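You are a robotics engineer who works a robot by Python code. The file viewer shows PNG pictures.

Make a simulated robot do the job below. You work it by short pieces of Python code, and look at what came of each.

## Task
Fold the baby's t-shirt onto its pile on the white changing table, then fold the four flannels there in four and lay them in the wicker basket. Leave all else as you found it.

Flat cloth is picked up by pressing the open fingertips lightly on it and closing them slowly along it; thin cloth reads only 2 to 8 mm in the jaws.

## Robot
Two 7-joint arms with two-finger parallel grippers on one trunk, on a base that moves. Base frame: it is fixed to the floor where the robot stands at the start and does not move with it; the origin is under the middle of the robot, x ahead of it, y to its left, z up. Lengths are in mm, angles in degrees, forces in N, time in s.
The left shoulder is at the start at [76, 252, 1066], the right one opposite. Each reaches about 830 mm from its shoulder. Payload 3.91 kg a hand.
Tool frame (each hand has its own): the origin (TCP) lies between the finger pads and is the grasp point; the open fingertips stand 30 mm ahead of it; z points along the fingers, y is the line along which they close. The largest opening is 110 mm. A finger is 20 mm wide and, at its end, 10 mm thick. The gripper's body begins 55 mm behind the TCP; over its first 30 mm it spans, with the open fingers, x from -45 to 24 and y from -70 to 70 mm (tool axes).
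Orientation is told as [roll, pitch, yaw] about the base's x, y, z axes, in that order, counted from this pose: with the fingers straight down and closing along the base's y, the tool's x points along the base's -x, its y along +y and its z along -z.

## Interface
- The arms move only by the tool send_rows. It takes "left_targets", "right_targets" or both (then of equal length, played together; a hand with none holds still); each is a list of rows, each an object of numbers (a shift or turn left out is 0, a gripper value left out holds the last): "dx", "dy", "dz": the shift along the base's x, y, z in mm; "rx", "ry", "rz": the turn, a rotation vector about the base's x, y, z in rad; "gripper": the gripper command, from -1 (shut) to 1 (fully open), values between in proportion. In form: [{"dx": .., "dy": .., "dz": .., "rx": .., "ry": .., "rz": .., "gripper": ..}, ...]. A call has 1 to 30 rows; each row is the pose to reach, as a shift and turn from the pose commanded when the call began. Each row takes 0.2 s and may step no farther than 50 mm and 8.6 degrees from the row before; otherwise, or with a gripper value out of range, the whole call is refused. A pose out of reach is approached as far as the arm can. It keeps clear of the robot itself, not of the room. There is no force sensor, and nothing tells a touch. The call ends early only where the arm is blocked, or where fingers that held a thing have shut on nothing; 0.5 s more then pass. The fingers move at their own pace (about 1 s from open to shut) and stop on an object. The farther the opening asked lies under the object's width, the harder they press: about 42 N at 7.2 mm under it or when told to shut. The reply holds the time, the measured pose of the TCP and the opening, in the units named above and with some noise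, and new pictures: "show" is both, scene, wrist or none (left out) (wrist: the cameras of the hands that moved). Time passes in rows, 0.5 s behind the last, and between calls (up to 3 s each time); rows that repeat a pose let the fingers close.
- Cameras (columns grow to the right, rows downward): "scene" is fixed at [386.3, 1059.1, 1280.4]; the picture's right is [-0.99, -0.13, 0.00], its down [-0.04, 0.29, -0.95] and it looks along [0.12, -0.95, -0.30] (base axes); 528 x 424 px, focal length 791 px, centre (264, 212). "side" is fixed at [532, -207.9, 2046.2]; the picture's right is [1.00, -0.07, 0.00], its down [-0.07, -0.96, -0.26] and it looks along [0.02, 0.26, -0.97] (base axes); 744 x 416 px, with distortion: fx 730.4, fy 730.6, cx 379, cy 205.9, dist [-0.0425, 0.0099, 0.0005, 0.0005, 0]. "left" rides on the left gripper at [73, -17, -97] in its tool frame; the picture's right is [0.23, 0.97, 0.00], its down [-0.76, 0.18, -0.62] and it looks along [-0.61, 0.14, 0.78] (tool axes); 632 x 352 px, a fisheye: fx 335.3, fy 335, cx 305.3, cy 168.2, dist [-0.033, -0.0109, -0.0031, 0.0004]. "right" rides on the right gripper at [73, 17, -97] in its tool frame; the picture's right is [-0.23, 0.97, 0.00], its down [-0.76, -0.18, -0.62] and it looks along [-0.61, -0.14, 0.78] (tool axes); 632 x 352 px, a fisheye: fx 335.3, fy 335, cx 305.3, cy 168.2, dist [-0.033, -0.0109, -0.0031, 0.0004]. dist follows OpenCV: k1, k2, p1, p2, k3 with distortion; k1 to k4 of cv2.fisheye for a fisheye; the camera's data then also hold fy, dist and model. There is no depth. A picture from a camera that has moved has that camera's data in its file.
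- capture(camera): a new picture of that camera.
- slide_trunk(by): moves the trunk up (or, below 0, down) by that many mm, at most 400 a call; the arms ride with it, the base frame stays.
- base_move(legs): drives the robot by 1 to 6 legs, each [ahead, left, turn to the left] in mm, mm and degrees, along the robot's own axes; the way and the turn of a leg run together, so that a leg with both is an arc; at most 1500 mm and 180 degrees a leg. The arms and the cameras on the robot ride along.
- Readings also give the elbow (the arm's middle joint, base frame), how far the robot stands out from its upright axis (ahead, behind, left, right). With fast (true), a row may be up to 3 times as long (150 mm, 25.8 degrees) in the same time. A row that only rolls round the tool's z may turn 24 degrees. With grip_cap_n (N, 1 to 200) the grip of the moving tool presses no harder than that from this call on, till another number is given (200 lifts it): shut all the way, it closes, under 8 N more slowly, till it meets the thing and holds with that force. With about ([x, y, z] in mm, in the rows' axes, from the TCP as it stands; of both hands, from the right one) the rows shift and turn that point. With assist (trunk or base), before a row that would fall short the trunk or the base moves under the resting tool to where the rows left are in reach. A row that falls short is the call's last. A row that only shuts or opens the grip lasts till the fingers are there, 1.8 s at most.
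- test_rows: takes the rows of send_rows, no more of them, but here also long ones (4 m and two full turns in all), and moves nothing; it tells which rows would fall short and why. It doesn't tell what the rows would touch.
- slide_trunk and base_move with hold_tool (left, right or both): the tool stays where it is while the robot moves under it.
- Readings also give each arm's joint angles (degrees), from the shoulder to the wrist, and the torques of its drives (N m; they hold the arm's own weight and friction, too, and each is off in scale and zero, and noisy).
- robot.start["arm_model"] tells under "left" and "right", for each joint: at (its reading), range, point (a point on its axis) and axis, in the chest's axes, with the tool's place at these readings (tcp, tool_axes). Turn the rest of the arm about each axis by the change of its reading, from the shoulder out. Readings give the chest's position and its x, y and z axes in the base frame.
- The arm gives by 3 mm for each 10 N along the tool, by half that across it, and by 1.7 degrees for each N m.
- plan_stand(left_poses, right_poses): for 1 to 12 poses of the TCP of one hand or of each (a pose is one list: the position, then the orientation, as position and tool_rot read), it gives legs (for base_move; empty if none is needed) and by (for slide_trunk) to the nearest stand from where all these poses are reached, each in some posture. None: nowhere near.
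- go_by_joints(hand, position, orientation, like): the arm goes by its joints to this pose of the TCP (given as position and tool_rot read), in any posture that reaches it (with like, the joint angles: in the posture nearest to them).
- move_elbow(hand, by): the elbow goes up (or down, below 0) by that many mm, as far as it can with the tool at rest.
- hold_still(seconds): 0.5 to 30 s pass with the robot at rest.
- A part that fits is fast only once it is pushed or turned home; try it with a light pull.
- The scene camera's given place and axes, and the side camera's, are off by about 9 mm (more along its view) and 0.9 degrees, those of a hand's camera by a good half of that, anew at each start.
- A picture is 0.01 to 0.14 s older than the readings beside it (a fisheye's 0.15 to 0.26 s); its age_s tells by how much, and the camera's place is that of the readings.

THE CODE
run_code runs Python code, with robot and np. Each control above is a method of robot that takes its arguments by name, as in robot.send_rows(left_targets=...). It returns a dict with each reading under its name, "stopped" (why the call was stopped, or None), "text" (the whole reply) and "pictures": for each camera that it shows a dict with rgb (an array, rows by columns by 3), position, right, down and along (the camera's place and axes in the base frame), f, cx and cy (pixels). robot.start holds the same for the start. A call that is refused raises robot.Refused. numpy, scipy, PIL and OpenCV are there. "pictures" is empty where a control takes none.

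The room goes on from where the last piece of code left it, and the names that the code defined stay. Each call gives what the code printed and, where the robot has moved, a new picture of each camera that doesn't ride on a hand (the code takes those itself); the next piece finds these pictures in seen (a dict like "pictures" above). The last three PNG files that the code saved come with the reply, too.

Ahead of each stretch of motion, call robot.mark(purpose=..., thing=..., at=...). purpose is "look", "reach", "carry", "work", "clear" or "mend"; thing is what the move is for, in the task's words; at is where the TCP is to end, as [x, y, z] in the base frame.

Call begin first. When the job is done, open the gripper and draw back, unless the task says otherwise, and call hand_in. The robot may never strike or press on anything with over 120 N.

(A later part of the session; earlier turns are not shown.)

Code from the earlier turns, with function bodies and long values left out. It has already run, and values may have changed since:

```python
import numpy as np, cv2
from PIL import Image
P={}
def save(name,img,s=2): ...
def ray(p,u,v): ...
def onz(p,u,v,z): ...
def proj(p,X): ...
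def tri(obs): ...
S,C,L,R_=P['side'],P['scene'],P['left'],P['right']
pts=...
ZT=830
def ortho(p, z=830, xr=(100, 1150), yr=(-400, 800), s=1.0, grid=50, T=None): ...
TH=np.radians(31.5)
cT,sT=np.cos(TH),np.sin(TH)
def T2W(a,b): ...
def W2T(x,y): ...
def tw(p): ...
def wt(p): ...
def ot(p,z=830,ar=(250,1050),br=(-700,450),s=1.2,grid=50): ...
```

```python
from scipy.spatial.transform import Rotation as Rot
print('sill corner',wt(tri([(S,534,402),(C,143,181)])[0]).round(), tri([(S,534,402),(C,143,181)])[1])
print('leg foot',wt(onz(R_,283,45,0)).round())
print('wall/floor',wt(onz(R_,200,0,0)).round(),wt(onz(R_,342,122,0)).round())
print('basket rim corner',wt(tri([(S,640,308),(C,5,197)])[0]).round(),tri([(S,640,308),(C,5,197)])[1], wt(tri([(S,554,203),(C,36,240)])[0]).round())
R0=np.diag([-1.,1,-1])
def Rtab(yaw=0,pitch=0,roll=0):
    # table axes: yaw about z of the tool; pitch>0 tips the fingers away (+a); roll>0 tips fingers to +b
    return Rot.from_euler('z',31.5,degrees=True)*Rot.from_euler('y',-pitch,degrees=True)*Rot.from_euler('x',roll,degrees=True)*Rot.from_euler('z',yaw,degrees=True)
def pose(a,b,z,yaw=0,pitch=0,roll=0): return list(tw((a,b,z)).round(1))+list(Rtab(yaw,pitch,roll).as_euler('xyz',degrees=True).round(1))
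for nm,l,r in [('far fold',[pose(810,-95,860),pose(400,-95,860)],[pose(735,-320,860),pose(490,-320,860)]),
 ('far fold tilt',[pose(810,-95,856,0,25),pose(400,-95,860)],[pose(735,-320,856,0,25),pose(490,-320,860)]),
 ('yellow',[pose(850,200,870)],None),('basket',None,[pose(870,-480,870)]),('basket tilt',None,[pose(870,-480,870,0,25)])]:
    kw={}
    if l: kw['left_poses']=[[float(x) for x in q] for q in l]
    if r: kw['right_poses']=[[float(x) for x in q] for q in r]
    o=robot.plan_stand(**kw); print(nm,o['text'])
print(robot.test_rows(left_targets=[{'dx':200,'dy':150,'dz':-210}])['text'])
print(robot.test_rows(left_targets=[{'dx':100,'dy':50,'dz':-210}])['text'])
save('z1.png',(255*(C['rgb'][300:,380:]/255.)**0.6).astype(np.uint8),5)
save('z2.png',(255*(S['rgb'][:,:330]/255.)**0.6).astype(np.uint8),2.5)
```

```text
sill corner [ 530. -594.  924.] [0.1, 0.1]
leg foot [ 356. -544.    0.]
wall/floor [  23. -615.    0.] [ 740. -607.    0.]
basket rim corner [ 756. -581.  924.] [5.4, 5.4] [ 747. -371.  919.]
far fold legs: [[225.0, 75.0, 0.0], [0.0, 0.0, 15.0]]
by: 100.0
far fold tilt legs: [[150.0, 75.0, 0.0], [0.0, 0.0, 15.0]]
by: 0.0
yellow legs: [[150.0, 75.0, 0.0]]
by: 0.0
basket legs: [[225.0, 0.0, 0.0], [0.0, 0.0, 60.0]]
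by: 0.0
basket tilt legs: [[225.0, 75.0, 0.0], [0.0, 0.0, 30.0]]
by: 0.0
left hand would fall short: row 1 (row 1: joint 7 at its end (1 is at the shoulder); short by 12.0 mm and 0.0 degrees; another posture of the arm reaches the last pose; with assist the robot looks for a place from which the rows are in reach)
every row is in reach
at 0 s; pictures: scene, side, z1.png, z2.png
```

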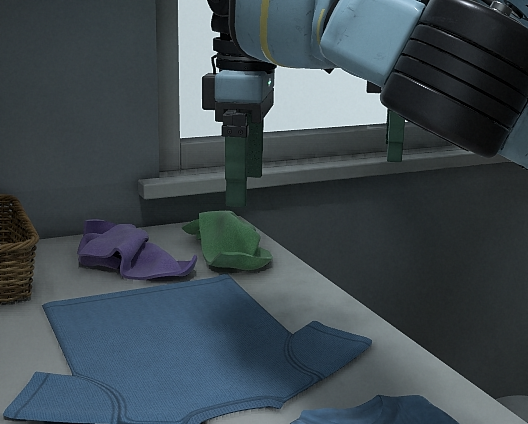

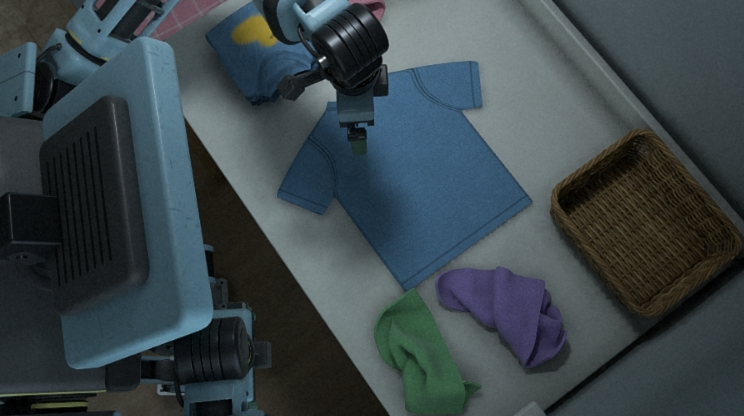

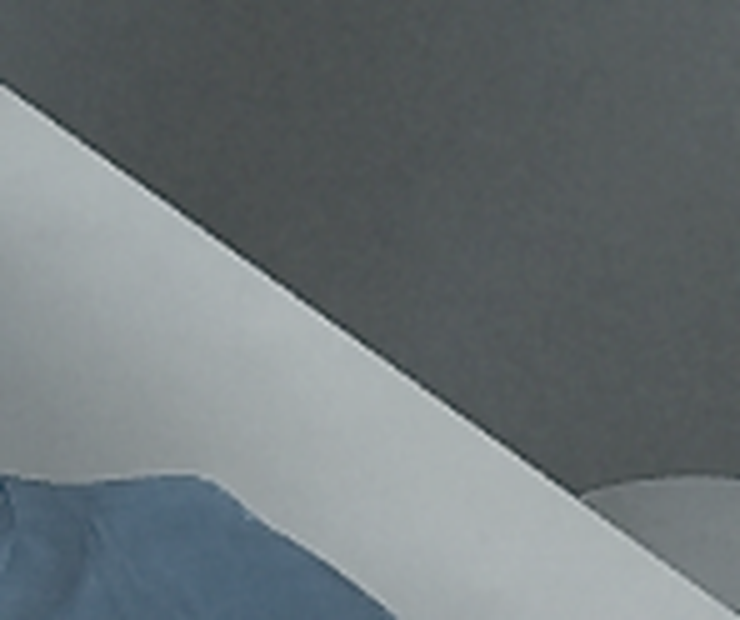

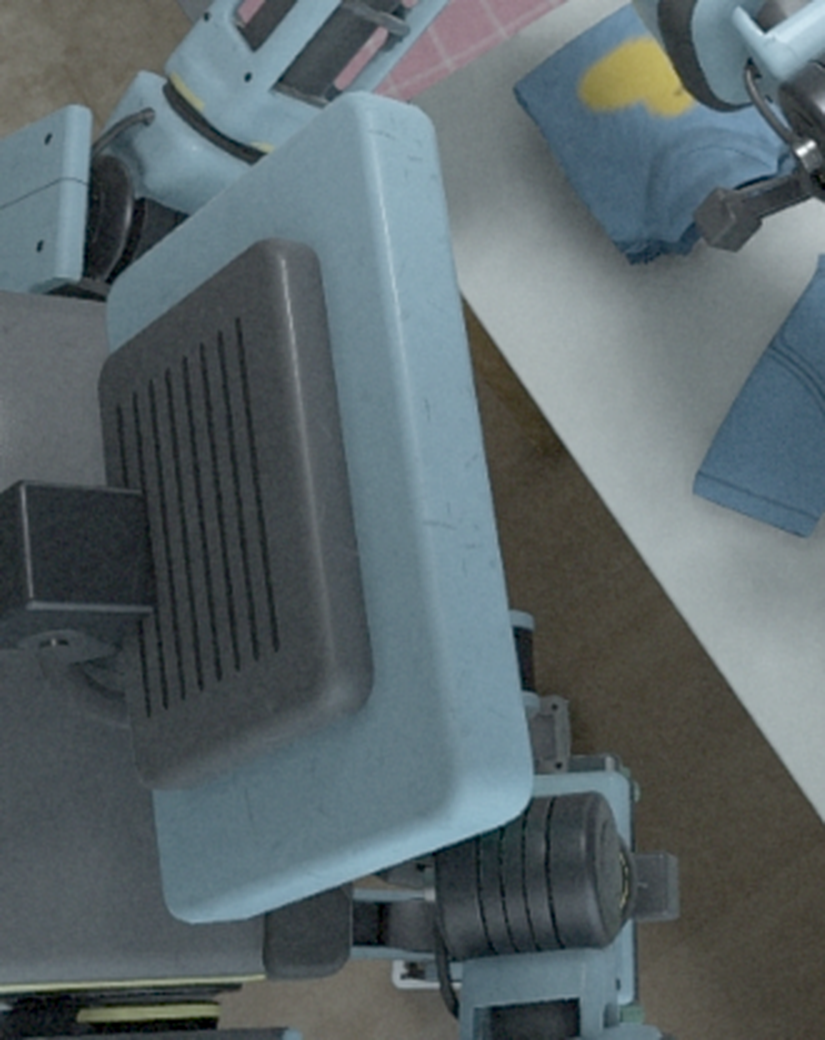

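```python
from scipy.optimize import least_squares
AM=robot.start['arm_model']
def fk(h,q,cp,ca):
    m=AM[h];Rm=np.eye(3);t=np.zeros(3);ptsj=[]
    for i in range(7):
        p=np.array(m['point'][i]);ax=np.array(m['axis'][i]);ax=ax/np.linalg.norm(ax)
        ptsj.append(Rm@p+t)
        Ri=Rot.from_rotvec(ax*np.radians(q[i]-m['at'][i])).as_matrix()
        t=Rm@(p-Ri@p)+t;Rm=Rm@Ri
    tcp=Rm@np.array(m['tcp'])+t;Rt=Rm@np.array(m['tool_axes']).T
    Cm=np.array(ca).T;cp=np.array(cp)
    return Cm@tcp+cp,Cm@Rt,[Cm@p+cp for p in ptsj]
def chest_at(a,b,hd=0,cp0=(59.3,0,1076.6),ca0=robot.start['chest axes']):
    Rz=Rot.from_euler('z',31.5+hd,degrees=True).as_matrix()
    return Rz@np.array(cp0)+tw((a,b,0)),(Rz@np.array(ca0).T).T
def ik(h,pos,Rw,q0,cp,ca,ez=None,w=0.02):
    rg=np.array(AM[h]['range'],float);Rg=Rw.as_matrix()@R0
    def f(q):
        p,Rm,pj=fk(h,q,cp,ca)
        e=list(p-pos)+list(Rot.from_matrix(Rm@Rg.T).as_rotvec()*300)+list(w*(q-q0))
        if ez is not None: e.append(0.1*(pj[3][2]-ez))
        return e
    q0=np.clip(np.array(q0,float),rg[:,0]+1.01,rg[:,1]-1.01)
    s=least_squares(f,q0,bounds=(rg[:,0]+1,rg[:,1]-1))
    p,Rm,pj=fk(h,s.x,cp,ca)
    return s.x,np.linalg.norm(s.fun[:6]),wt(pj[3])
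st=robot.start
print(fk('left',st['left_joint angles'],st['chest position'],st['chest axes'])[0])
for z in (100,300,500,700): print(z,onz(S,211,250,z).round(),onz(C,520,396,z).round())
for (ba,bb) in [(170,0),(200,-20)]:
    cp,ca=chest_at(ba,bb);print('base',ba,bb)
    for h,lst in [('left',[(430,-75,90,0,0),(660,-75,90,0,0),(800,-75,90,0,0),(800,-75,90,0,-15),(560,-75,90,0,0)]),('right',[(500,-320,-90,0,0),(600,-320,-90,0,0),(730,-320,-90,0,0),(600,-480,-90,0,0),(860,-480,-90,25,0)])]:
        q=st[h+'_joint angles']
        for a,b,y,pt,rl in lst:
            q,e,el=ik(h,tw((a,b,860)),Rtab(y,pt,rl),q,cp,ca)
            print(h,(a,b,y,pt,rl),q.round(),round(e,1),el.round())
```

```text
[ 510.17275192  207.54111793 1073.40690781]
100 [103. 214. 100.] [  -89. -1030.   100.]
300 [147. 170. 300.] [  -9. -676.  300.]
500 [191. 127. 500.] [  72. -322.  500.]
700 [235.  84. 700.] [153.  32. 700.]
base 170 0
left (430, -75, 90, 0, 0) [ 145.   -8. -106.  119.  -78.   63.   31.] 0.0 [ 549.  176. 1185.]
left (660, -75, 90, 0, 0) [ 135.   -2. -109.   80.  -74.   73.  -12.] 0.0 [ 572.  210. 1129.]
left (800, -75, 90, 0, 0) [121. -22. -95.  18. -85.  88. -50.] 1.4 [ 544.  100. 1059.]
left (800, -75, 90, 0, -15) [120. -22. -90.  10. -78.  82. -60.] 19.4 [ 543.  100. 1054.]
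left (560, -75, 90, 0, 0) [127.   1. -97. 101. -87.  82.   9.] 0.0 [ 579.  231. 1089.]
right (500, -320, -90, 0, 0) [ 128.   81. -100.  143.  -93.   87.  -28.] 0.0 [ 329. -576. 1069.]
right (600, -320, -90, 0, 0) [127.  68. -99. 123. -91.  85. -36.] 0.0 [ 396. -550. 1075.]
right (730, -320, -90, 0, 0) [126.  52. -98.  92. -88.  85. -50.] 0.0 [ 476. -494. 1076.]
right (600, -480, -90, 0, 0) [127.  84. -98. 109. -91.  87. -65.] 0.0 [ 309. -580. 1067.]
right (860, -480, -90, 25, 0) [120.  52. -93.  61. -93.  61. -80.] 0.0 [ 473. -498. 1057.]
base 200 -20
left (430, -75, 90, 0, 0) [ 140.   -6. -102.  126.  -84.   69.   40.] 0.0 [ 590.  165. 1159.]
left (660, -75, 90, 0, 0) [ 133.    3. -105.   91.  -79.   76.   -5.] 0.0 [ 606.  221. 1120.]
left (800, -75, 90, 0, 0) [ 127.   -8. -104.   49.  -77.   82.  -35.] 0.0 [ 602.  159. 1085.]
left (800, -75, 90, 0, -15) [124.   2. -98.  60. -76.  71. -34.] 0.0 [ 610.  216. 1073.]
left (560, -75, 90, 0, 0) [ 135.    3. -104.  110.  -82.   74.   14.] 0.0 [ 603.  219. 1132.]
right (500, -320, -90, 0, 0) [102.  78. -73. 143. -92.  93. -25.] 26.8 [ 372. -591. 1040.]
right (600, -320, -90, 0, 0) [104.  68. -73. 130. -95.  94. -30.] 0.0 [ 421. -571. 1029.]
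right (730, -320, -90, 0, 0) [108.  53. -74. 100. -97.  96. -44.] 0.0 [ 496. -520. 1021.]
right (600, -480, -90, 0, 0) [106.  88. -76. 117. -92.  88. -61.] 0.0 [ 317. -604. 1061.]
right (860, -480, -90, 25, 0) [ 109.   57.  -76.   75. -105.   67.  -72.] 0.0 [ 476. -537. 1029.]
at 0 s; pictures: none, as the robot has not moved
```

```python
for (ba,bb,hd) in [(170,20,0),(170,40,-10),(150,60,-15)]:
    cp,ca=chest_at(ba,bb,hd);print('base',ba,bb,hd)
    for h,lst in [('left',[(430,-75,90,0,-10),(800,-75,90,0,0),(800,-75,90,0,-15),(750,200,90,0,0),(850,200,90,15,0)]),('right',[(500,-320,-90,0,0),(500,-320,-90,0,-15),(730,-320,-90,0,0),(450,-400,-90,0,-15),(860,-480,-90,25,0)])]:
        q=st[h+'_joint angles']
        for a,b,y,pt,rl in lst:
            out=[]
            for ez in ((1100,) if h=='left' else (980,1100,1250)):
                q1,e,el=ik(h,tw((a,b,860)),Rtab(y,pt,rl),q,cp,ca,ez=ez,w=0.005)
                out.append(f"{q1.round().astype(int).tolist()} e{e:.0f} {el.round().astype(int).tolist()}")
            print(h,(a,b,y,pt,rl),' | '.join(out))
```

```text
base 170 20 0
left (430, -75, 90, 0, -10) [129, -3, -97, 122, -94, 72, 36] e0 [575, 225, 1100]
left (800, -75, 90, 0, 0) [122, -22, -97, 21, -84, 86, -47] e11 [544, 120, 1061]
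left (800, -75, 90, 0, -15) [132, -16, -130, 34, -36, 66, -52] e0 [559, 158, 1100]
left (750, 200, 90, 0, 0) [130, 32, -105, 86, -82, 80, -37] e0 [542, 423, 1100]
left (850, 200, 90, 15, 0) [130, 24, -109, 70, -89, 67, -44] e0 [559, 384, 1100]
right (500, -320, -90, 0, 0) [51, 74, -16, 141, -97, 104, -35] e0 [306, -549, 980] | [169, 81, -143, 141, -91, 81, -33] e0 [310, -558, 1099] | [169, 80, -144, 141, -91, 80, -32] e3 [315, -557, 1104]
right (500, -320, -90, 0, -15) [80, 71, -50, 143, -104, 114, -25] e3 [357, -539, 993] | [145, 73, -120, 143, -98, 94, -21] e3 [366, -542, 1100] | [167, 65, -146, 143, -95, 82, -19] e3 [376, -525, 1160]
right (730, -320, -90, 0, 0) [97, 49, -55, 91, -107, 105, -55] e0 [468, -467, 980] | [133, 52, -109, 91, -83, 80, -53] e0 [470, -478, 1100] | [156, 40, -146, 91, -62, 60, -60] e0 [481, -435, 1191]
right (450, -400, -90, 0, -15) [169, 100, -139, 143, -105, 106, -45] e21 [236, -563, 1022] | [71, 99, -48, 143, -101, 91, -42] e21 [245, -564, 1100] | [26, 126, -19, 143, -94, 59, -37] e21 [293, -507, 1250]
right (860, -480, -90, 25, 0) [96, 46, -43, 58, -120, 78, -89] e0 [476, -459, 980] | [134, 50, -122, 58, -73, 50, -86] e0 [479, -470, 1100] | [144, 44, -146, 58, -52, 42, -92] e1 [490, -450, 1136]
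base 170 40 -10
left (430, -75, 90, 0, -10) [129, 2, -98, 125, -96, 73, 44] e0 [613, 201, 1100]
left (800, -75, 90, 0, 0) [130, -7, -118, 42, -63, 78, -36] e0 [598, 153, 1100]
left (800, -75, 90, 0, -15) [130, 4, -111, 56, -63, 65, -35] e0 [616, 215, 1100]
left (750, 200, 90, 0, 0) [132, 46, -106, 98, -84, 80, -30] e0 [573, 448, 1100]
left (850, 200, 90, 15, 0) [131, 40, -108, 83, -94, 70, -35] e0 [589, 417, 1100]
right (500, -320, -90, 0, 0) [83, 65, -49, 132, -98, 104, -39] e0 [288, -533, 980] | [140, 69, -114, 132, -90, 81, -38] e0 [291, -542, 1100] | [167, 58, -146, 132, -83, 64, -39] e1 [304, -518, 1182]
right (500, -320, -90, 0, -15) [94, 60, -64, 135, -106, 114, -31] e0 [328, -521, 989] | [136, 61, -110, 135, -98, 93, -27] e0 [335, -526, 1100] | [165, 46, -146, 135, -90, 69, -25] e0 [351, -481, 1214]
right (730, -320, -90, 0, 0) [102, 33, -58, 77, -112, 105, -64] e0 [449, -428, 980] | [131, 36, -107, 77, -80, 80, -61] e0 [451, -441, 1100] | [150, 23, -146, 77, -49, 59, -71] e0 [463, -386, 1192]
right (450, -400, -90, 0, -15) [58, 73, -25, 139, -110, 113, -48] e0 [218, -544, 980] | [159, 79, -135, 139, -102, 91, -42] e0 [224, -553, 1100] | [169, 76, -146, 139, -101, 87, -41] e2 [230, -550, 1120]
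right (860, -480, -90, 25, 0) [104, 15, -3, 30, -163, 79, -112] e1 [497, -361, 995] | [131, 22, -146, 30, -31, 51, -108] e0 [491, -386, 1090] | [132, 23, -146, 33, -32, 49, -107] e3 [488, -391, 1098]
base 150 60 -15
left (430, -75, 90, 0, -10) [129, 6, -98, 124, -96, 73, 44] e0 [611, 202, 1100]
left (800, -75, 90, 0, 0) [131, -5, -122, 38, -58, 78, -38] e0 [592, 148, 1100]
left (800, -75, 90, 0, -15) [130, 8, -113, 54, -62, 65, -35] e0 [614, 214, 1100]
left (750, 200, 90, 0, 0) [132, 50, -107, 97, -84, 80, -29] e0 [576, 450, 1100]
left (850, 200, 90, 15, 0) [132, 44, -109, 83, -94, 70, -34] e0 [592, 420, 1100]
right (500, -320, -90, 0, 0) [92, 57, -57, 122, -100, 104, -46] e0 [265, -508, 980] | [135, 60, -109, 122, -88, 80, -44] e0 [268, -517, 1100] | [164, 47, -146, 122, -76, 58, -47] e0 [287, -477, 1208]
right (500, -320, -90, 0, -15) [97, 52, -65, 125, -109, 114, -39] e0 [297, -496, 984] | [133, 54, -107, 125, -98, 92, -34] e0 [304, -502, 1100] | [164, 37, -146, 125, -85, 63, -33] e0 [324, -443, 1230]
right (730, -320, -90, 0, 0) [103, 20, -52, 60, -122, 106, -75] e0 [434, -372, 980] | [130, 24, -110, 60, -75, 79, -71] e0 [434, -390, 1100] | [144, 14, -146, 61, -41, 63, -81] e1 [444, -343, 1167]
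right (450, -400, -90, 0, -15) [80, 67, -46, 130, -112, 112, -53] e0 [202, -523, 980] | [142, 71, -118, 130, -101, 90, -47] e0 [207, -532, 1100] | [166, 62, -146, 130, -96, 76, -44] e1 [221, -516, 1166]
right (860, -480, -90, 25, 0) [118, 14, -78, 11, -94, 61, -110] e33 [463, -339, 1047] | [120, 14, -101, 11, -70, 59, -111] e33 [463, -339, 1047] | [115, 9, -6, 7, -163, 65, -116] e34 [464, -338, 1058]
at 0 s; pictures: none, as the robot has not moved
```

```python
last=dict(robot.start)
def rep(r,tag=''):
    global last
    last=r
    s=f"{tag} t={r['clock']:.1f} stop={r['stopped']}"
    for h in('left','right'):
        if h+'_position' in r:
            s+=f"\n  {h}: T{wt(r[h+'_position']).round(1).tolist()} w={r[h+'_gripper_width']} q={np.round(r[h+'_joint angles']).astype(int).tolist()} el={wt(r[h+'_elbow']).round().astype(int).tolist()} tq={r[h+'_joint torques'][:6]}"
    print(s)
def arc_leg(a,b,hd,cur):
    x,y,h0=cur;d=tw((a,b,0))[:2]-np.array([x,y]);th=np.radians(31.5+hd-h0)
    ang=-np.radians(h0)-th/2
    v=np.array([[np.cos(ang),-np.sin(ang)],[np.sin(ang),np.cos(ang)]])@d
    if abs(th)>1e-6: v*= (th/2)/np.sin(th/2)
    return [float(v[0]),float(v[1]),float(np.degrees(th))]
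leg=arc_leg(160,55,-12,last['robot x, y, heading']);print(leg)
robot.mark(purpose='reach',thing="baby's t-shirt",at=[float(v) for v in tw((702,151,1074))])
r=robot.base_move(legs=[leg]);rep(r);print(r['text'])
def cap(c): return robot.capture(camera=c)['pictures'][c]
L1=cap('left');R1=cap('right');S1=cap('side');C1=cap('scene')
save('left.png',L1['rgb']);save('right.png',R1['rgb']);save('o1.png',ot(S1),1)
```

```text
[127.89967824299049, 112.49887905021123, 19.5]
 t=6.0 stop=stopped in leg 1: the robot was blocked (the scanner: something stands in the base's way); the commanded pose is now the measured one
  left: T[696.0, 136.3, 1073.5] w=109.8 q=[153, 39, -99, 95, -66, 99, -124] el=[561, 407, 1203] tq=[21.24, -2.29, 9.02, -2.9, -0.01, 0.02]
  right: T[448.6, -158.2, 1046.5] w=109.8 q=[147, 40, -82, 128, -59, 96, -88] el=[366, -452, 1188] tq=[12.04, -1.49, 5.56, -2.95, -0.06, -0.02]
clock: 6.0
left_position: [522.2, 479.9, 1073.5]
left_tool_rot: [0.0, -0.3, 18.4]
left_gripper_width: 109.8
left_joint angles: [152.8, 39.4, -98.8, 94.8, -65.8, 98.8, -124.4]
left_joint torques: [21.24, -2.29, 9.02, -2.9, -0.01, 0.02, 0.0]
left_elbow: [265.1, 640.2, 1202.9]
right_position: [465.1, 99.5, 1046.5]
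right_tool_rot: [0.0, 0.4, 18.4]
right_gripper_width: 109.8
right_joint angles: [147.3, 39.5, -81.5, 128.5, -58.9, 96.3, -87.9]
right_joint torques: [12.04, -1.49, 5.56, -2.95, -0.06, -0.02, 0.06]
right_elbow: [548.0, -194.1, 1187.9]
trunk travel left (down, up): [-329.0, 185.0]
robot x, y, heading: [103.9, 124.1, 18.3]
stands out: [560.0, 310.0, 510.0, 510.0]
chest position: [159.1, 141.9, 1076.7]
chest axes: [[0.8051, 0.2659, -0.5302], [-0.3136, 0.9496, 0.0], [0.5035, 0.1663, 0.8479]]
stopped in leg 1: the robot was blocked (the scanner: something stands in the base's way); the commanded pose is now the measured one
at 6 s; pictures: scene, side, left.png, right.png, o1.png
```

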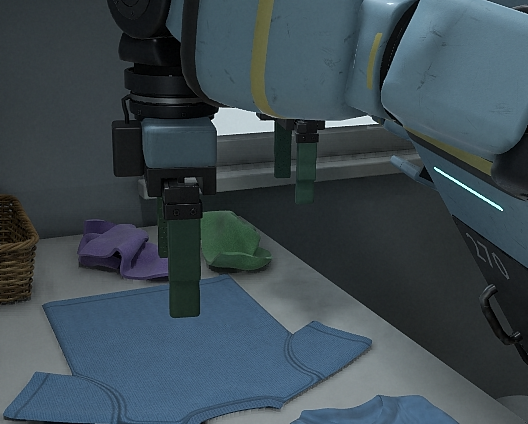

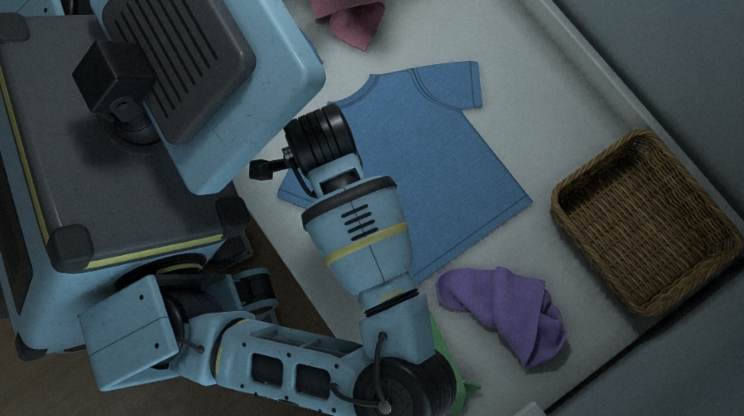

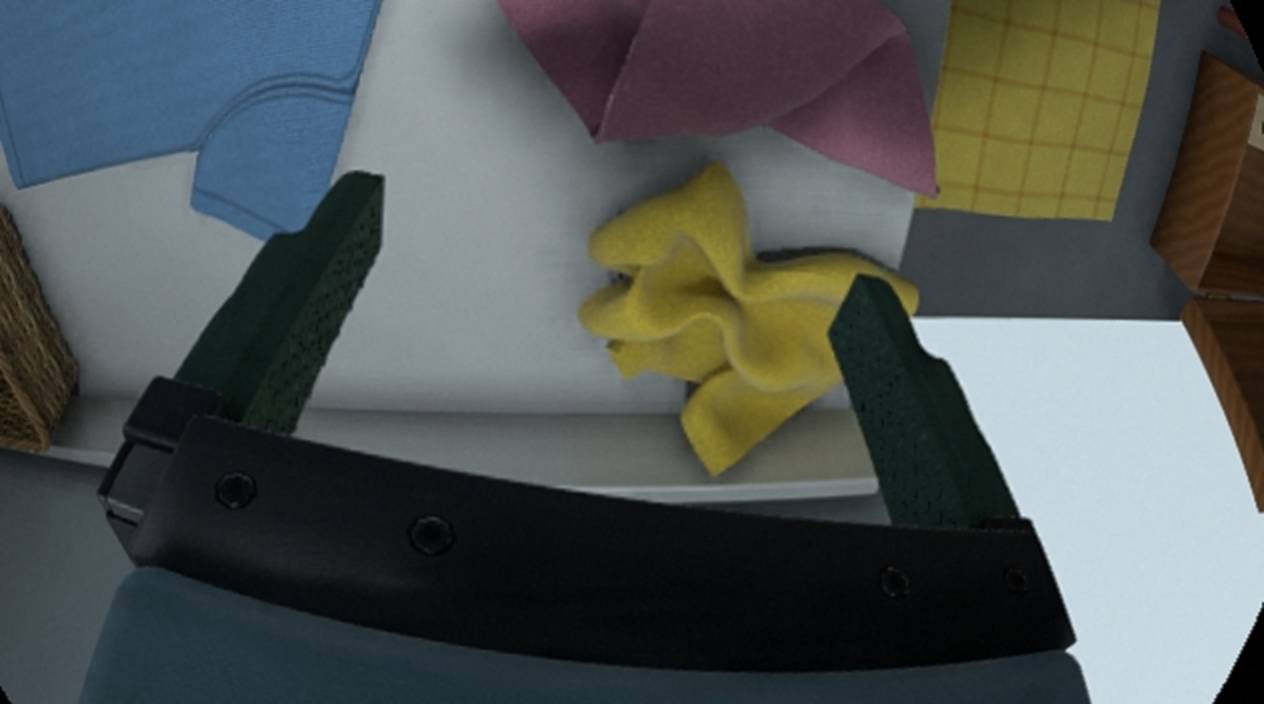

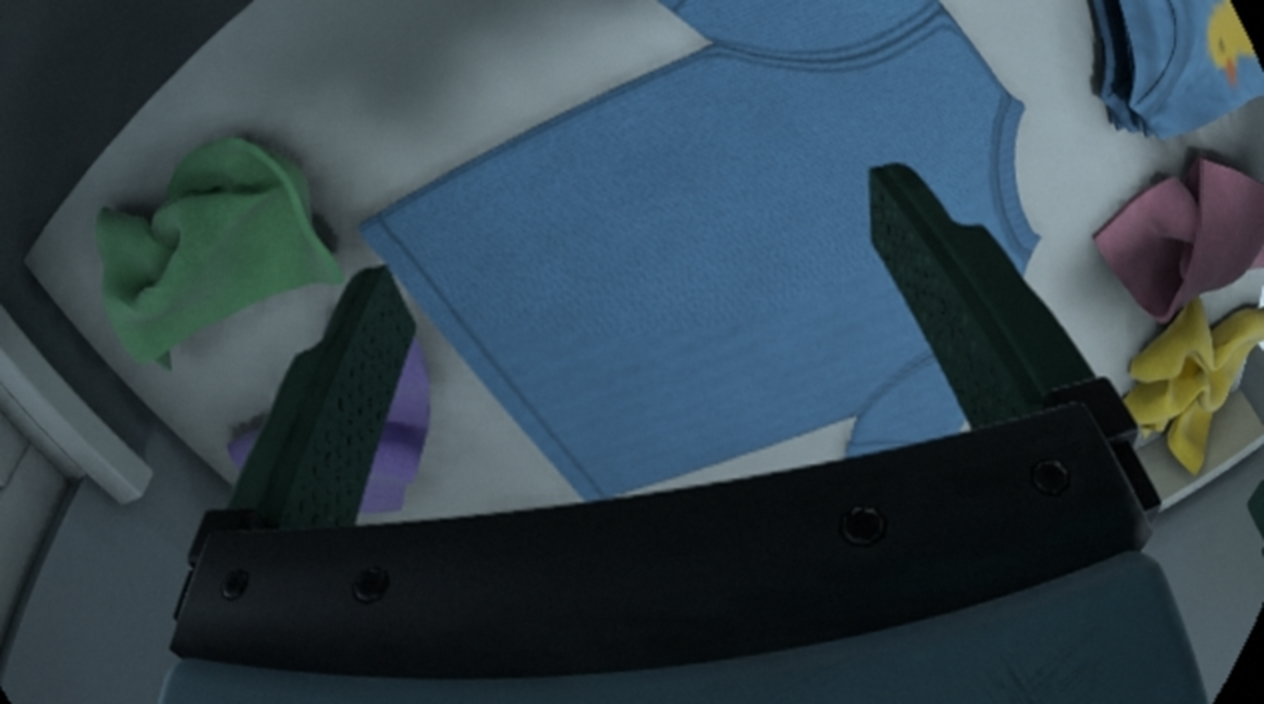

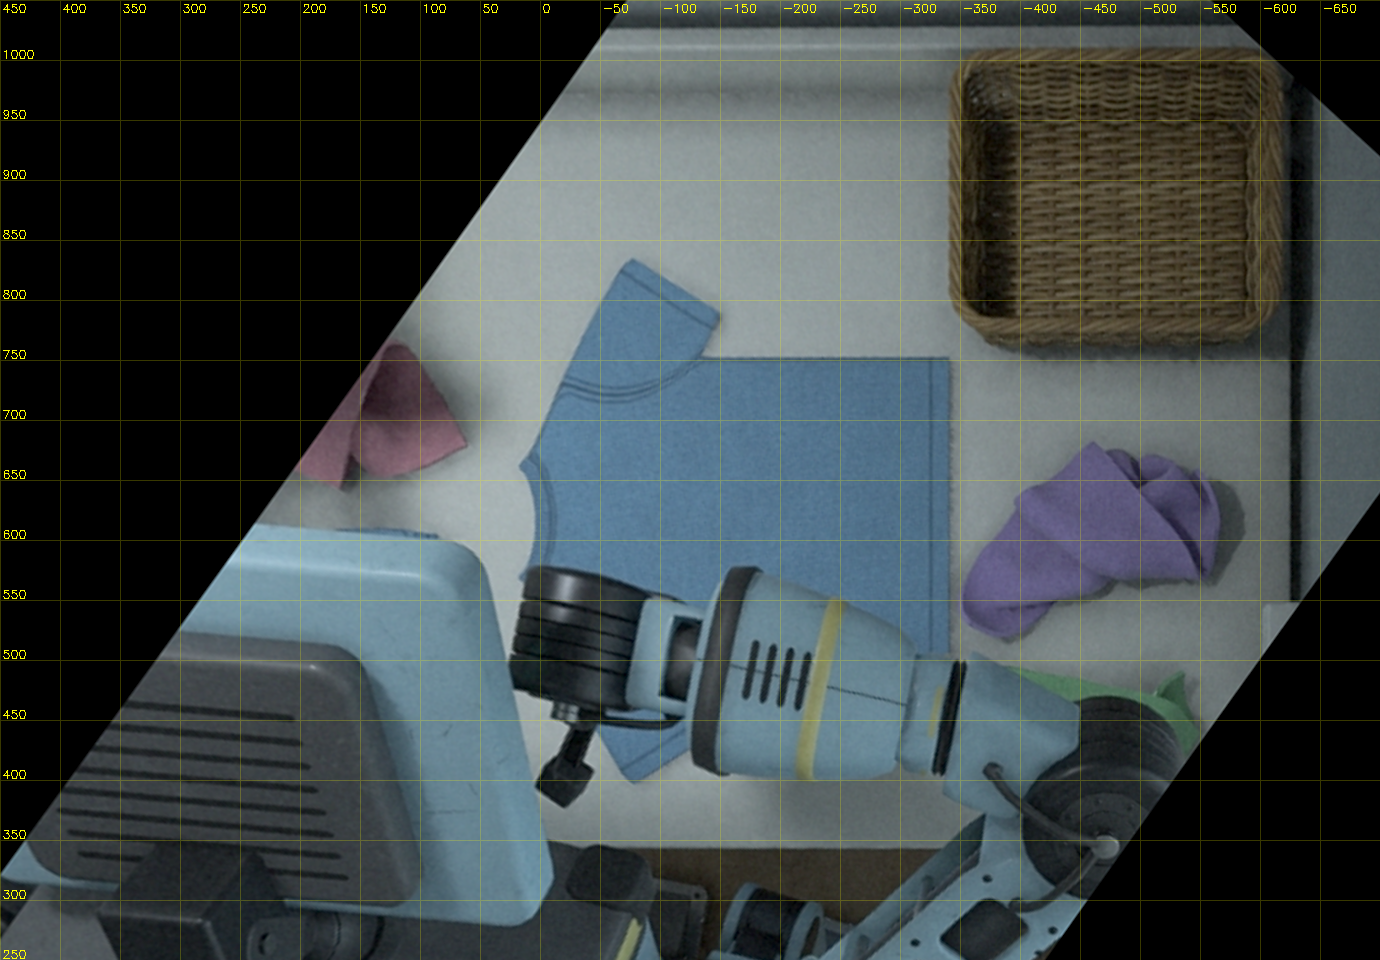

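```python
r1=r
def toolR(rot): return Rot.from_euler('xyz',rot,degrees=True).as_matrix()@R0
def corr(p,x):
    # x: shift (3) and turn (3, deg) in the camera's own axes
    M=np.stack([p['right'],p['down'],p['along']],1).astype(float)
    U,_,Vt=np.linalg.svd(M);M=U@Vt
    q=dict(p);q['position']=np.array(p['position'])+M@x[:3]
    M2=M@Rot.from_rotvec(np.radians(x[3:6])).as_matrix()
    q['right'],q['down'],q['along']=M2[:,0],M2[:,1],M2[:,2];return q
def sc(d,s): return {k:((u+.5)/s-.5,(v+.5)/s-.5) for k,(u,v) in d.items()}
OB=[('side',S,{**sc(dict(hemN=(810,582),hemF=(1065,404),slNl=(646,429),slNh=(555,392),apN=(669,392),slFl=(964,214),slFh=(955,123),apF=(924,221),coN=(656,204)),2),'coF':(372,74),'pk':(363,50)}),
('left',L,sc(dict(hemN=(192,94),hemF=(396,409),slFl=(661,391),slFh=(778,408),apF=(668,344),coF=(879,160),coN=(852,5),pk=(948,171)),2)),
('right',R_,sc(dict(hemN=(859,374),slNl=(1070,166),slNh=(1123,46),apN=(1100,193),slFl=(1152,432),slFh=(1200,412),coN=(1246,171),coF=(1255,250),tc=(431,475)),2)),
('left',L1,sc(dict(hemF=(18,188),apF=(197,151),slFl=(191,206)),2)),
('right',R1,sc(dict(hemN=(358,226),apN=(709,42),coN=(1024,106),coF=(1040,237),apF=(857,417),tc=(26,262),pk=(1093,238)),2)),
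('scene',C,sc(dict(hemN=(571,686),hemF=(104,763),slNl=(785,802),slNh=(931,853),apN=(731,835),slFl=(87,931),slFh=(8,1044),apF=(181,937),coN=(703,1020)),2.5))]
def tp(rr,h,v): return np.array(rr[h+'_position'])+toolR(rr[h+'_tool_rot'])@np.array(v,float)
KN=[('scene',C,tp(st,'left',(0,65,30)),(590/2.5,516/2.5),2),('scene',C,tp(st,'right',(0,65,30)),(987/2.5,404/2.5),2),
('scene',C,tp(r1,'left',(0,65,30)),(184.5,317),3),('scene',C,tp(r1,'right',(0,65,30)),(304,204),2),('side',S,tp(st,'left',(0,-65,30)),(359,153.5),2)]
for h,p,d in [('left',L,{(-10,55):(830,333),(10,55):(860,275),(10,-55):(383,176),(-10,-55):(383,243)}),('right',R_,{(10,55):(870,168),(-10,55):(871,238),(10,-55):(386,266),(-10,-55):(416,324)})]:
    for (x,y),(u,v) in d.items():
        KN.append((h,p,tp(st,h,(x,y,30)),(u/2,v/2),2.5)); print(h,x,y,proj(p,tp(st,h,(x,y,30))).round(1),u/2,v/2)
names=sorted({k for _,_,d in OB for k in d});cams=['side','scene','left','right']
X0=[]
for n in names:
    o=[(p,*d[n]) for c,p,d in OB if n in d];X0.append(tri(o)[0])
def unpack(x): return {c:x[6*i:6*i+6] for i,c in enumerate(cams)},x[24:-1].reshape(-1,3),x[-1]
def res(x):
    cc,X,z=unpack(x);e=[]
    for c,p,d in OB:
        q=corr(p,cc[c])
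        for n,uv in d.items(): e+=list((proj(q,X[names.index(n)])[0]-uv)/(1.0 if c in('side','scene') else 1.8))
    for c,p,W,uv,s in KN: e+=list((proj(corr(p,cc[c]),W)[0]-uv)/s)
    for c in cams:
        k=1 if c in('side','scene') else .55
        e+=list(cc[c][:3]/(6*k))+list(cc[c][3:]/(.55*k))
    for i,n in enumerate(names):
        if n=='tc': e.append((X[i,2]-z+2)/1)
        elif n!='pk': e.append((X[i,2]-z)/0.7)
    return np.array(e)
s=least_squares(res,np.r_[np.zeros(24),np.ravel(X0),831],loss='soft_l1')
CC,X,z=unpack(s.x);print(z,np.sqrt(np.mean(s.fun**2)))
for c in cams: print(c,CC[c].round(2))
for n,x in zip(names,X): print(n,wt(x).round(1))
def cap(c): return corr(robot.capture(camera=c)['pictures'][c],CC[c])
a=ot(corr(R1,CC['right']),z=z);b=ot(corr(S,CC['side']),z=z)
save('o1.png',a,1);save('o2.png',b,1)
```

```text
left -10 55 [[409.8 159.9]] 415.0 166.5
left 10 55 [[426.  126.8]] 430.0 137.5
left 10 -55 [[186.1  77.3]] 191.5 88.0
left -10 -55 [[184.2 116.6]] 191.5 121.5
right 10 55 [[425.5  79.5]] 435.0 84.0
right -10 55 [[427.4 118.7]] 435.5 119.0
right 10 -55 [[185.4 128.8]] 193.0 133.0
right -10 -55 [[201.7 161.8]] 208.0 162.0
840.5045468995958 0.7242125229532707
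side [-2.29 -0.92 -3.05  0.2  -0.84 -0.3 ]
scene [ 0.81 -5.5  23.92 -0.12  0.37 -0.87]
left [-2.39 -3.4  -2.68  0.14 -0.08  0.07]
right [-3.86 -2.76  0.15 -0.86 -0.05  0.26]
apF [ 736.6 -119.3  840.5]
apN [ 463.8 -119.8  840.2]
coF [645.5  30.8 840.4]
coN [552.3  31.6 840.3]
hemF [ 735.9 -323.8  840.2]
hemN [ 467.7 -324.3  840.8]
pk [661.1  75.7 842.1]
slFh [817.4 -59.9 840.4]
slFl [ 773.5 -136.   840.8]
slNh [383.6 -62.5 840.5]
slNl [ 427.2 -135.3  841. ]
tc [ 334.6 -602.5  838.4]
at 6 s; pictures: o1.png, o2.png
```

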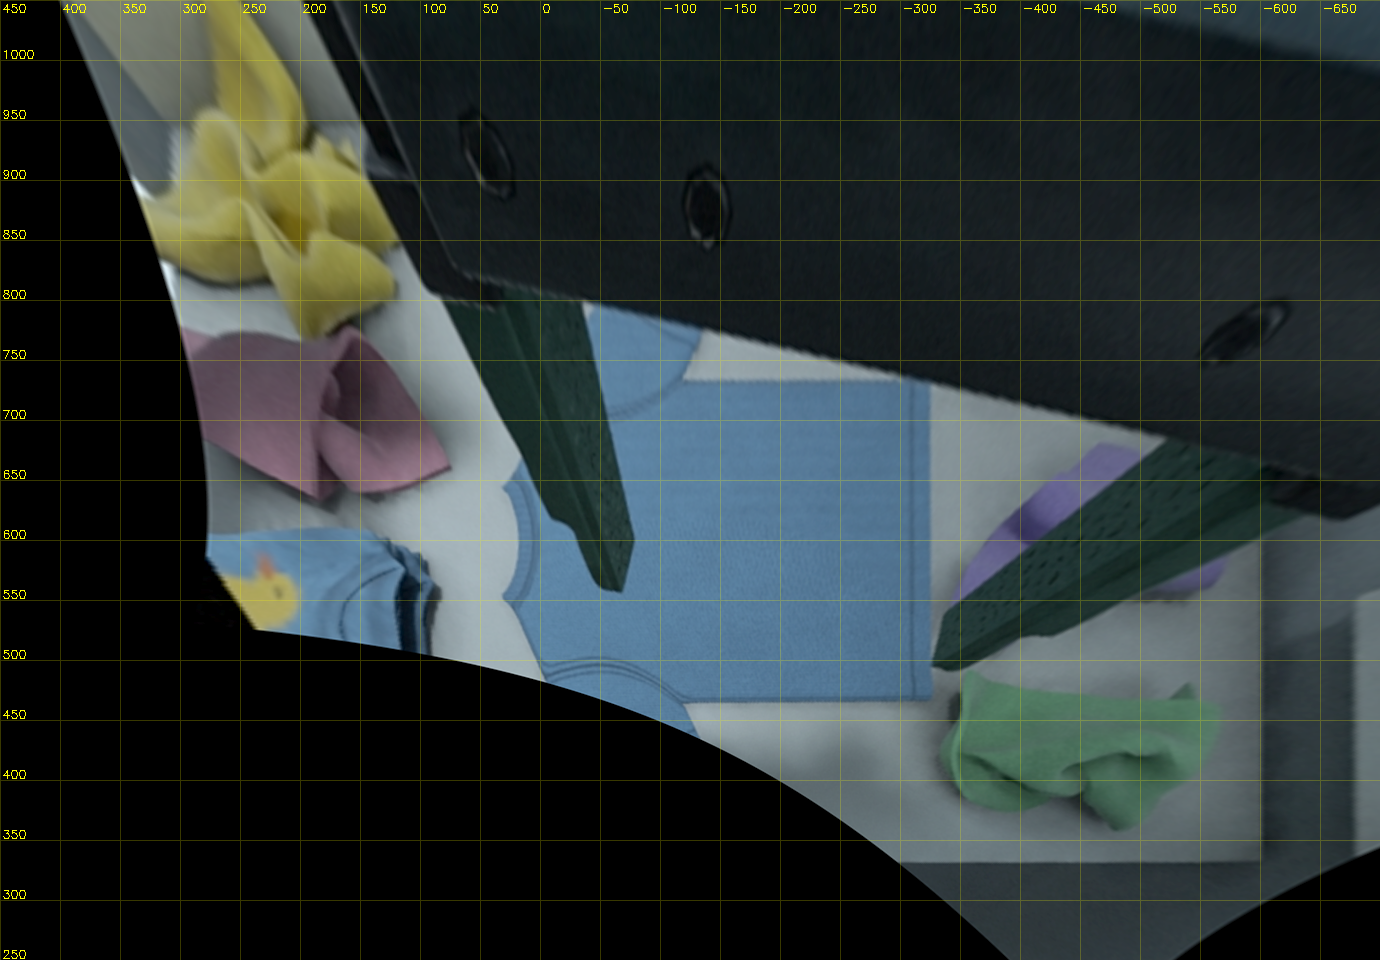

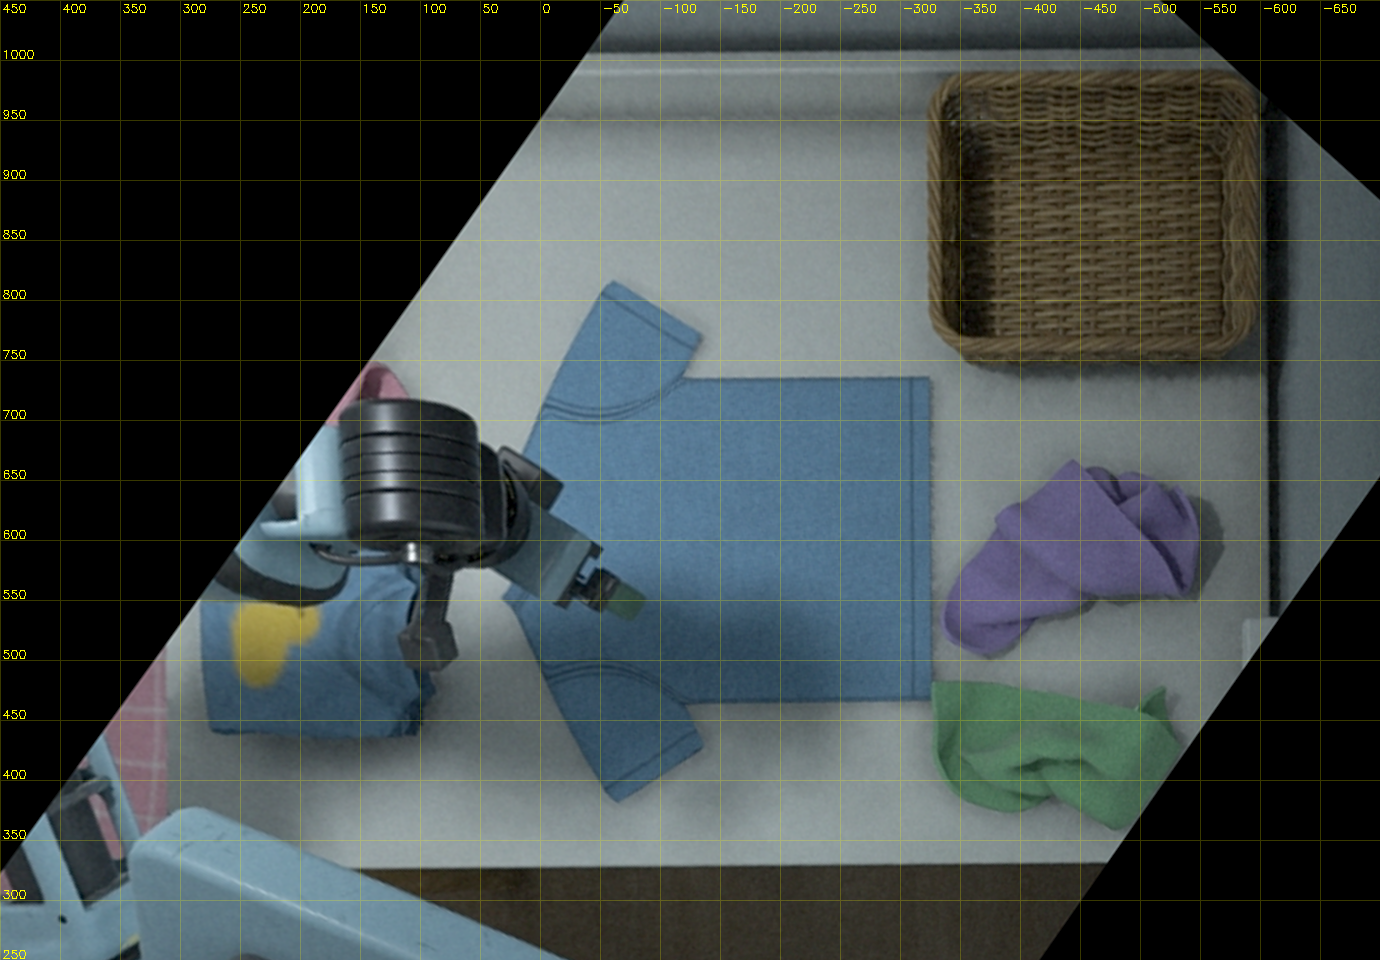

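```python
from scipy.spatial.transform import Slerp
from scipy.interpolate import PchipInterpolator
ZT=840.
cmd={}
def sync(r,hs=('left','right')):
    for h in hs:
        w=cmd[h][2] if h in cmd else 110.
        cmd[h]=[wt(r[h+'_position']),Rot.from_euler('xyz',r[h+'_tool_rot'],degrees=True),w]
sync(r1)
def WP(a,b,z,yaw=0,pitch=0,roll=0,w=None,tip=True):
    # a,b,z of the fingertips' midpoint (table axes); returns TCP pose
    Rr=Rtab(yaw,pitch,roll);p=tw((a,b,z))
    if tip: p=p-30*(Rr.as_matrix()@R0)[:,2]
    return [wt(p),Rr,w]
def interp(start,wps,n=None,step=40.,ang=8.0,ease=True):
    P=[start]+[list(x) for x in wps]
    for i in range(1,len(P)):
        if P[i][2] is None: P[i][2]=P[i-1][2]
    d=[max(np.linalg.norm(P[i+1][0]-P[i][0])/step,np.degrees((P[i+1][1]*P[i][1].inv()).magnitude())/ang,1e-3) for i in range(len(P)-1)]
    s=np.r_[0,np.cumsum(d)]
    if n is None: return s[-1]
    pos=PchipInterpolator(s,np.array([p[0] for p in P]));sl=Slerp(s,Rot.concatenate([p[1] for p in P]))
    t=np.arange(1,n+1)/n
    if ease: t=0.8*t+0.2*(0.5-0.5*np.cos(np.pi*t))
    t=np.clip(t*s[-1],0,s[-1])
    return [[pos(u),sl(u),float(np.interp(u,s,[p[2] for p in P]))] for u in t]
def rows_of(h,seq,base=None):
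    p0,Rr0,_=base or cmd[h];out=[]
    for p,Rr,w in seq:
        d=tw(p)-tw(p0);rv=(Rr*Rr0.inv()).as_rotvec()
        out.append(dict(dx=float(d[0]),dy=float(d[1]),dz=float(d[2]),rx=float(rv[0]),ry=float(rv[1]),rz=float(rv[2]),gripper=float(np.clip(w/55.-1,-1,1))))
    return out
def play(seqs,test=True,quiet=False,**kw):
    n=len(next(iter(seqs.values())));r=None
    k=int(np.ceil(n/30));ed=[int(round(i*n/k)) for i in range(k+1)]
    for i0,i1 in zip(ed[:-1],ed[1:]):
        args={h+'_targets':rows_of(h,s[i0:i1]) for h,s in seqs.items()}
        if test:
            t=robot.test_rows(**args)['text']
            if 'every row is in reach' not in t:
                print('TEST:',t);raise RuntimeError('not in reach')
        r=robot.send_rows(**args,**kw)
        for h,s in seqs.items(): cmd[h]=list(s[i1-1])
        if r['stopped']:
            print('STOPPED',r['stopped']);sync(r,seqs.keys());rep(r);raise RuntimeError('stopped')
    if not quiet: rep(r)
    else:
        global last;last=r
    return r
def plan(left=None,right=None,step=40.,ang=7.6,n=None,ease=True):
    W={h:w for h,w in(('left',left),('right',right)) if w}
    if n is None: n=max(1,int(np.ceil(max(interp(cmd[h],w,None,step,ang) for h,w in W.items()))))
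    return {h:interp(cmd[h],w,n,step,ang,ease) for h,w in W.items()}
def go(left=None,right=None,step=40.,ang=7.6,n=None,ease=True,**kw): return play(plan(left,right,step,ang,n,ease),**kw)
def mark(p,t,at): robot.mark(purpose=p,thing=t,at=[float(v) for v in tw(at[0] if isinstance(at,list) and hasattr(at[1],'as_quat') else at).round(1)])
def check(seqs):
    # model run: elbows along the path
    for h,s in seqs.items():
        q=last[h+'_joint angles'];els=[];em=0
        for p,Rr,w in s:
            q,e,el=ik(h,tw(p),Rr,q,last['chest position'],last['chest axes']);els.append(el);em=max(em,e)
        els=np.array(els);print(h,len(s),'err',round(em,1),'q',q.round().astype(int).tolist(),'elbow b',els[:,1].min().round(),els[:,1].max().round(),'z',els[:,2].min().round(),'end',els[-1].round())
    print(robot.test_rows(**{h+'_targets':rows_of(h,s[::max(1,int(np.ceil(len(s)/29)))]+[s[-1]]) for h,s in seqs.items()})['text'])
lw=[WP(560,0,960,40,0,-3,80),WP(422,-72,868,90,0,-5,50)];rw=[WP(485,-270,950,-55,0,0,80),WP(500,-303,868,-90,0,0,50)]
sq=plan(lw,rw);check(sq)
```

```text
left 14 err 0.0 q [160, -3, -112, 123, -68, 48, 34] elbow b 175.0 400.0 z 1206.0 end [ 533.  175. 1263.]
right 14 err 0.0 q [134, 61, -100, 126, -85, 87, -39] elbow b -523.0 -463.0 z 1101.0 end [ 284. -523. 1101.]
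every row is in reach
at 6 s; pictures: scene, side
```

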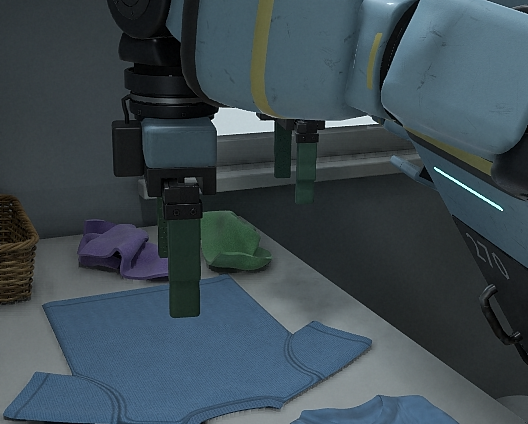

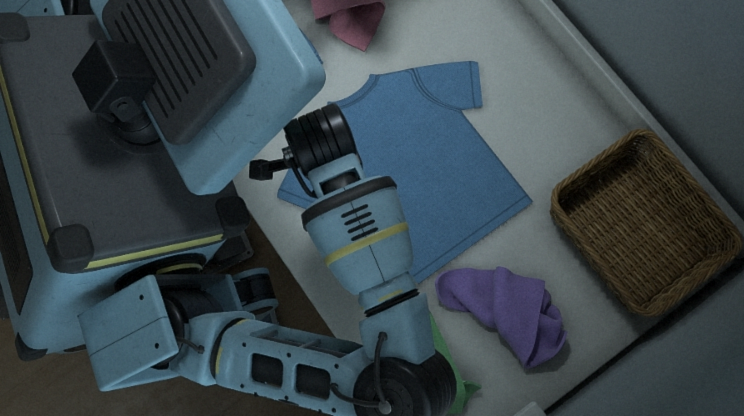

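```python
def crop(p,u0,v0,u1,v1,s,g=0.65):
    im=(255*(p['rgb'][v0:v1,u0:u1]/255.)**g).astype(np.uint8)
    return np.array(Image.fromarray(im).resize((int((u1-u0)*s),int((v1-v0)*s)),Image.LANCZOS))
Image.fromarray(crop(R1,0,110,160,352,4)).save('z1.png');Image.fromarray(crop(C,120,100,280,250,5)).save('z2.png')
Rc,Cc=corr(R1,CC['right']),corr(C,CC['scene'])
for a,b in [((40,240),(181,170)),((76,235),(143,183)),((60,251),(139,179)),((40,240),(159,176))]:
    X,e=tri([(Rc,*a),(Cc,*b)]);print(a,b,wt(X).round(),e)
```

```text
(40, 240) (181, 170) [ 465. -550.  952.] [6.1, 6.1]
(76, 235) (143, 183) [ 519. -566.  915.] [11.3, 11.3]
(60, 251) (139, 179) [ 518. -614.  920.] [0.5, 0.5]
(40, 240) (159, 176) [ 481. -623.  923.] [3.8, 3.8]
at 6 s; pictures: z1.png, z2.png
```

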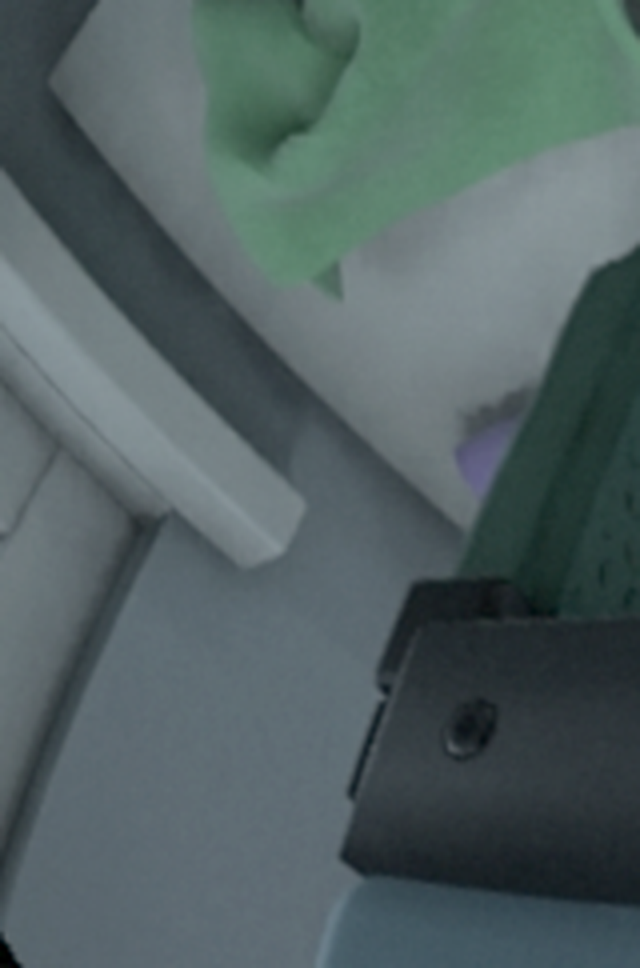

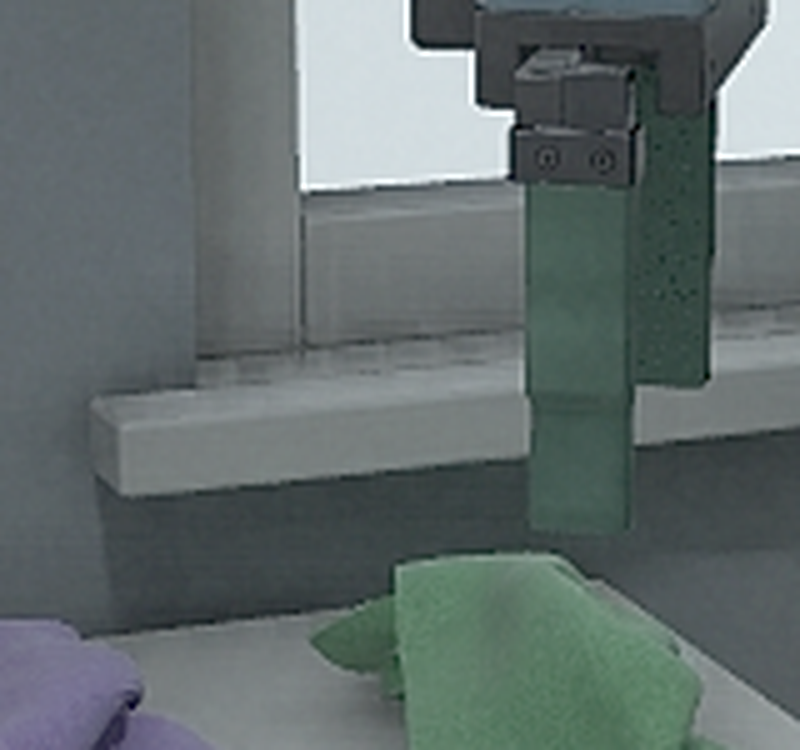

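```python
mark('reach',"baby's t-shirt",lw[-1])
r=play(sq)
def tips(h,r=None):
    r=r or last;w=r[h+'_gripper_width']
    return [wt(tp(r,h,(0,s*(w/2+5),30))).round(1) for s in(-1,1)]
L2=cap('left');R2=cap('right');r2=r
save('left.png',L2['rgb']);save('right.png',R2['rgb'])
print(tips('left'),tips('right'))
```

```text
t=9.3 stop=None
  left: T[422.0, -69.0, 898.0] w=50.2 q=[153, 0, -107, 123, -74, 57, 38] el=[561, 185, 1227] tq=[16.65, 4.01, 7.47, -2.45, -0.3, -0.1]
  right: T[499.6, -303.1, 898.1] w=50.2 q=[135, 61, -101, 126, -84, 87, -39] el=[285, -523, 1103] tq=[11.7, -2.02, 6.67, -0.49, -0.1, 0.05]
[array([452.2, -71.6, 868.2]), array([392. , -71.8, 868.1])] [array([ 469.4, -303.1,  868.2]), array([ 529.6, -303.2,  868. ])]
at 9 s; pictures: scene, side, left.png, right.png
```

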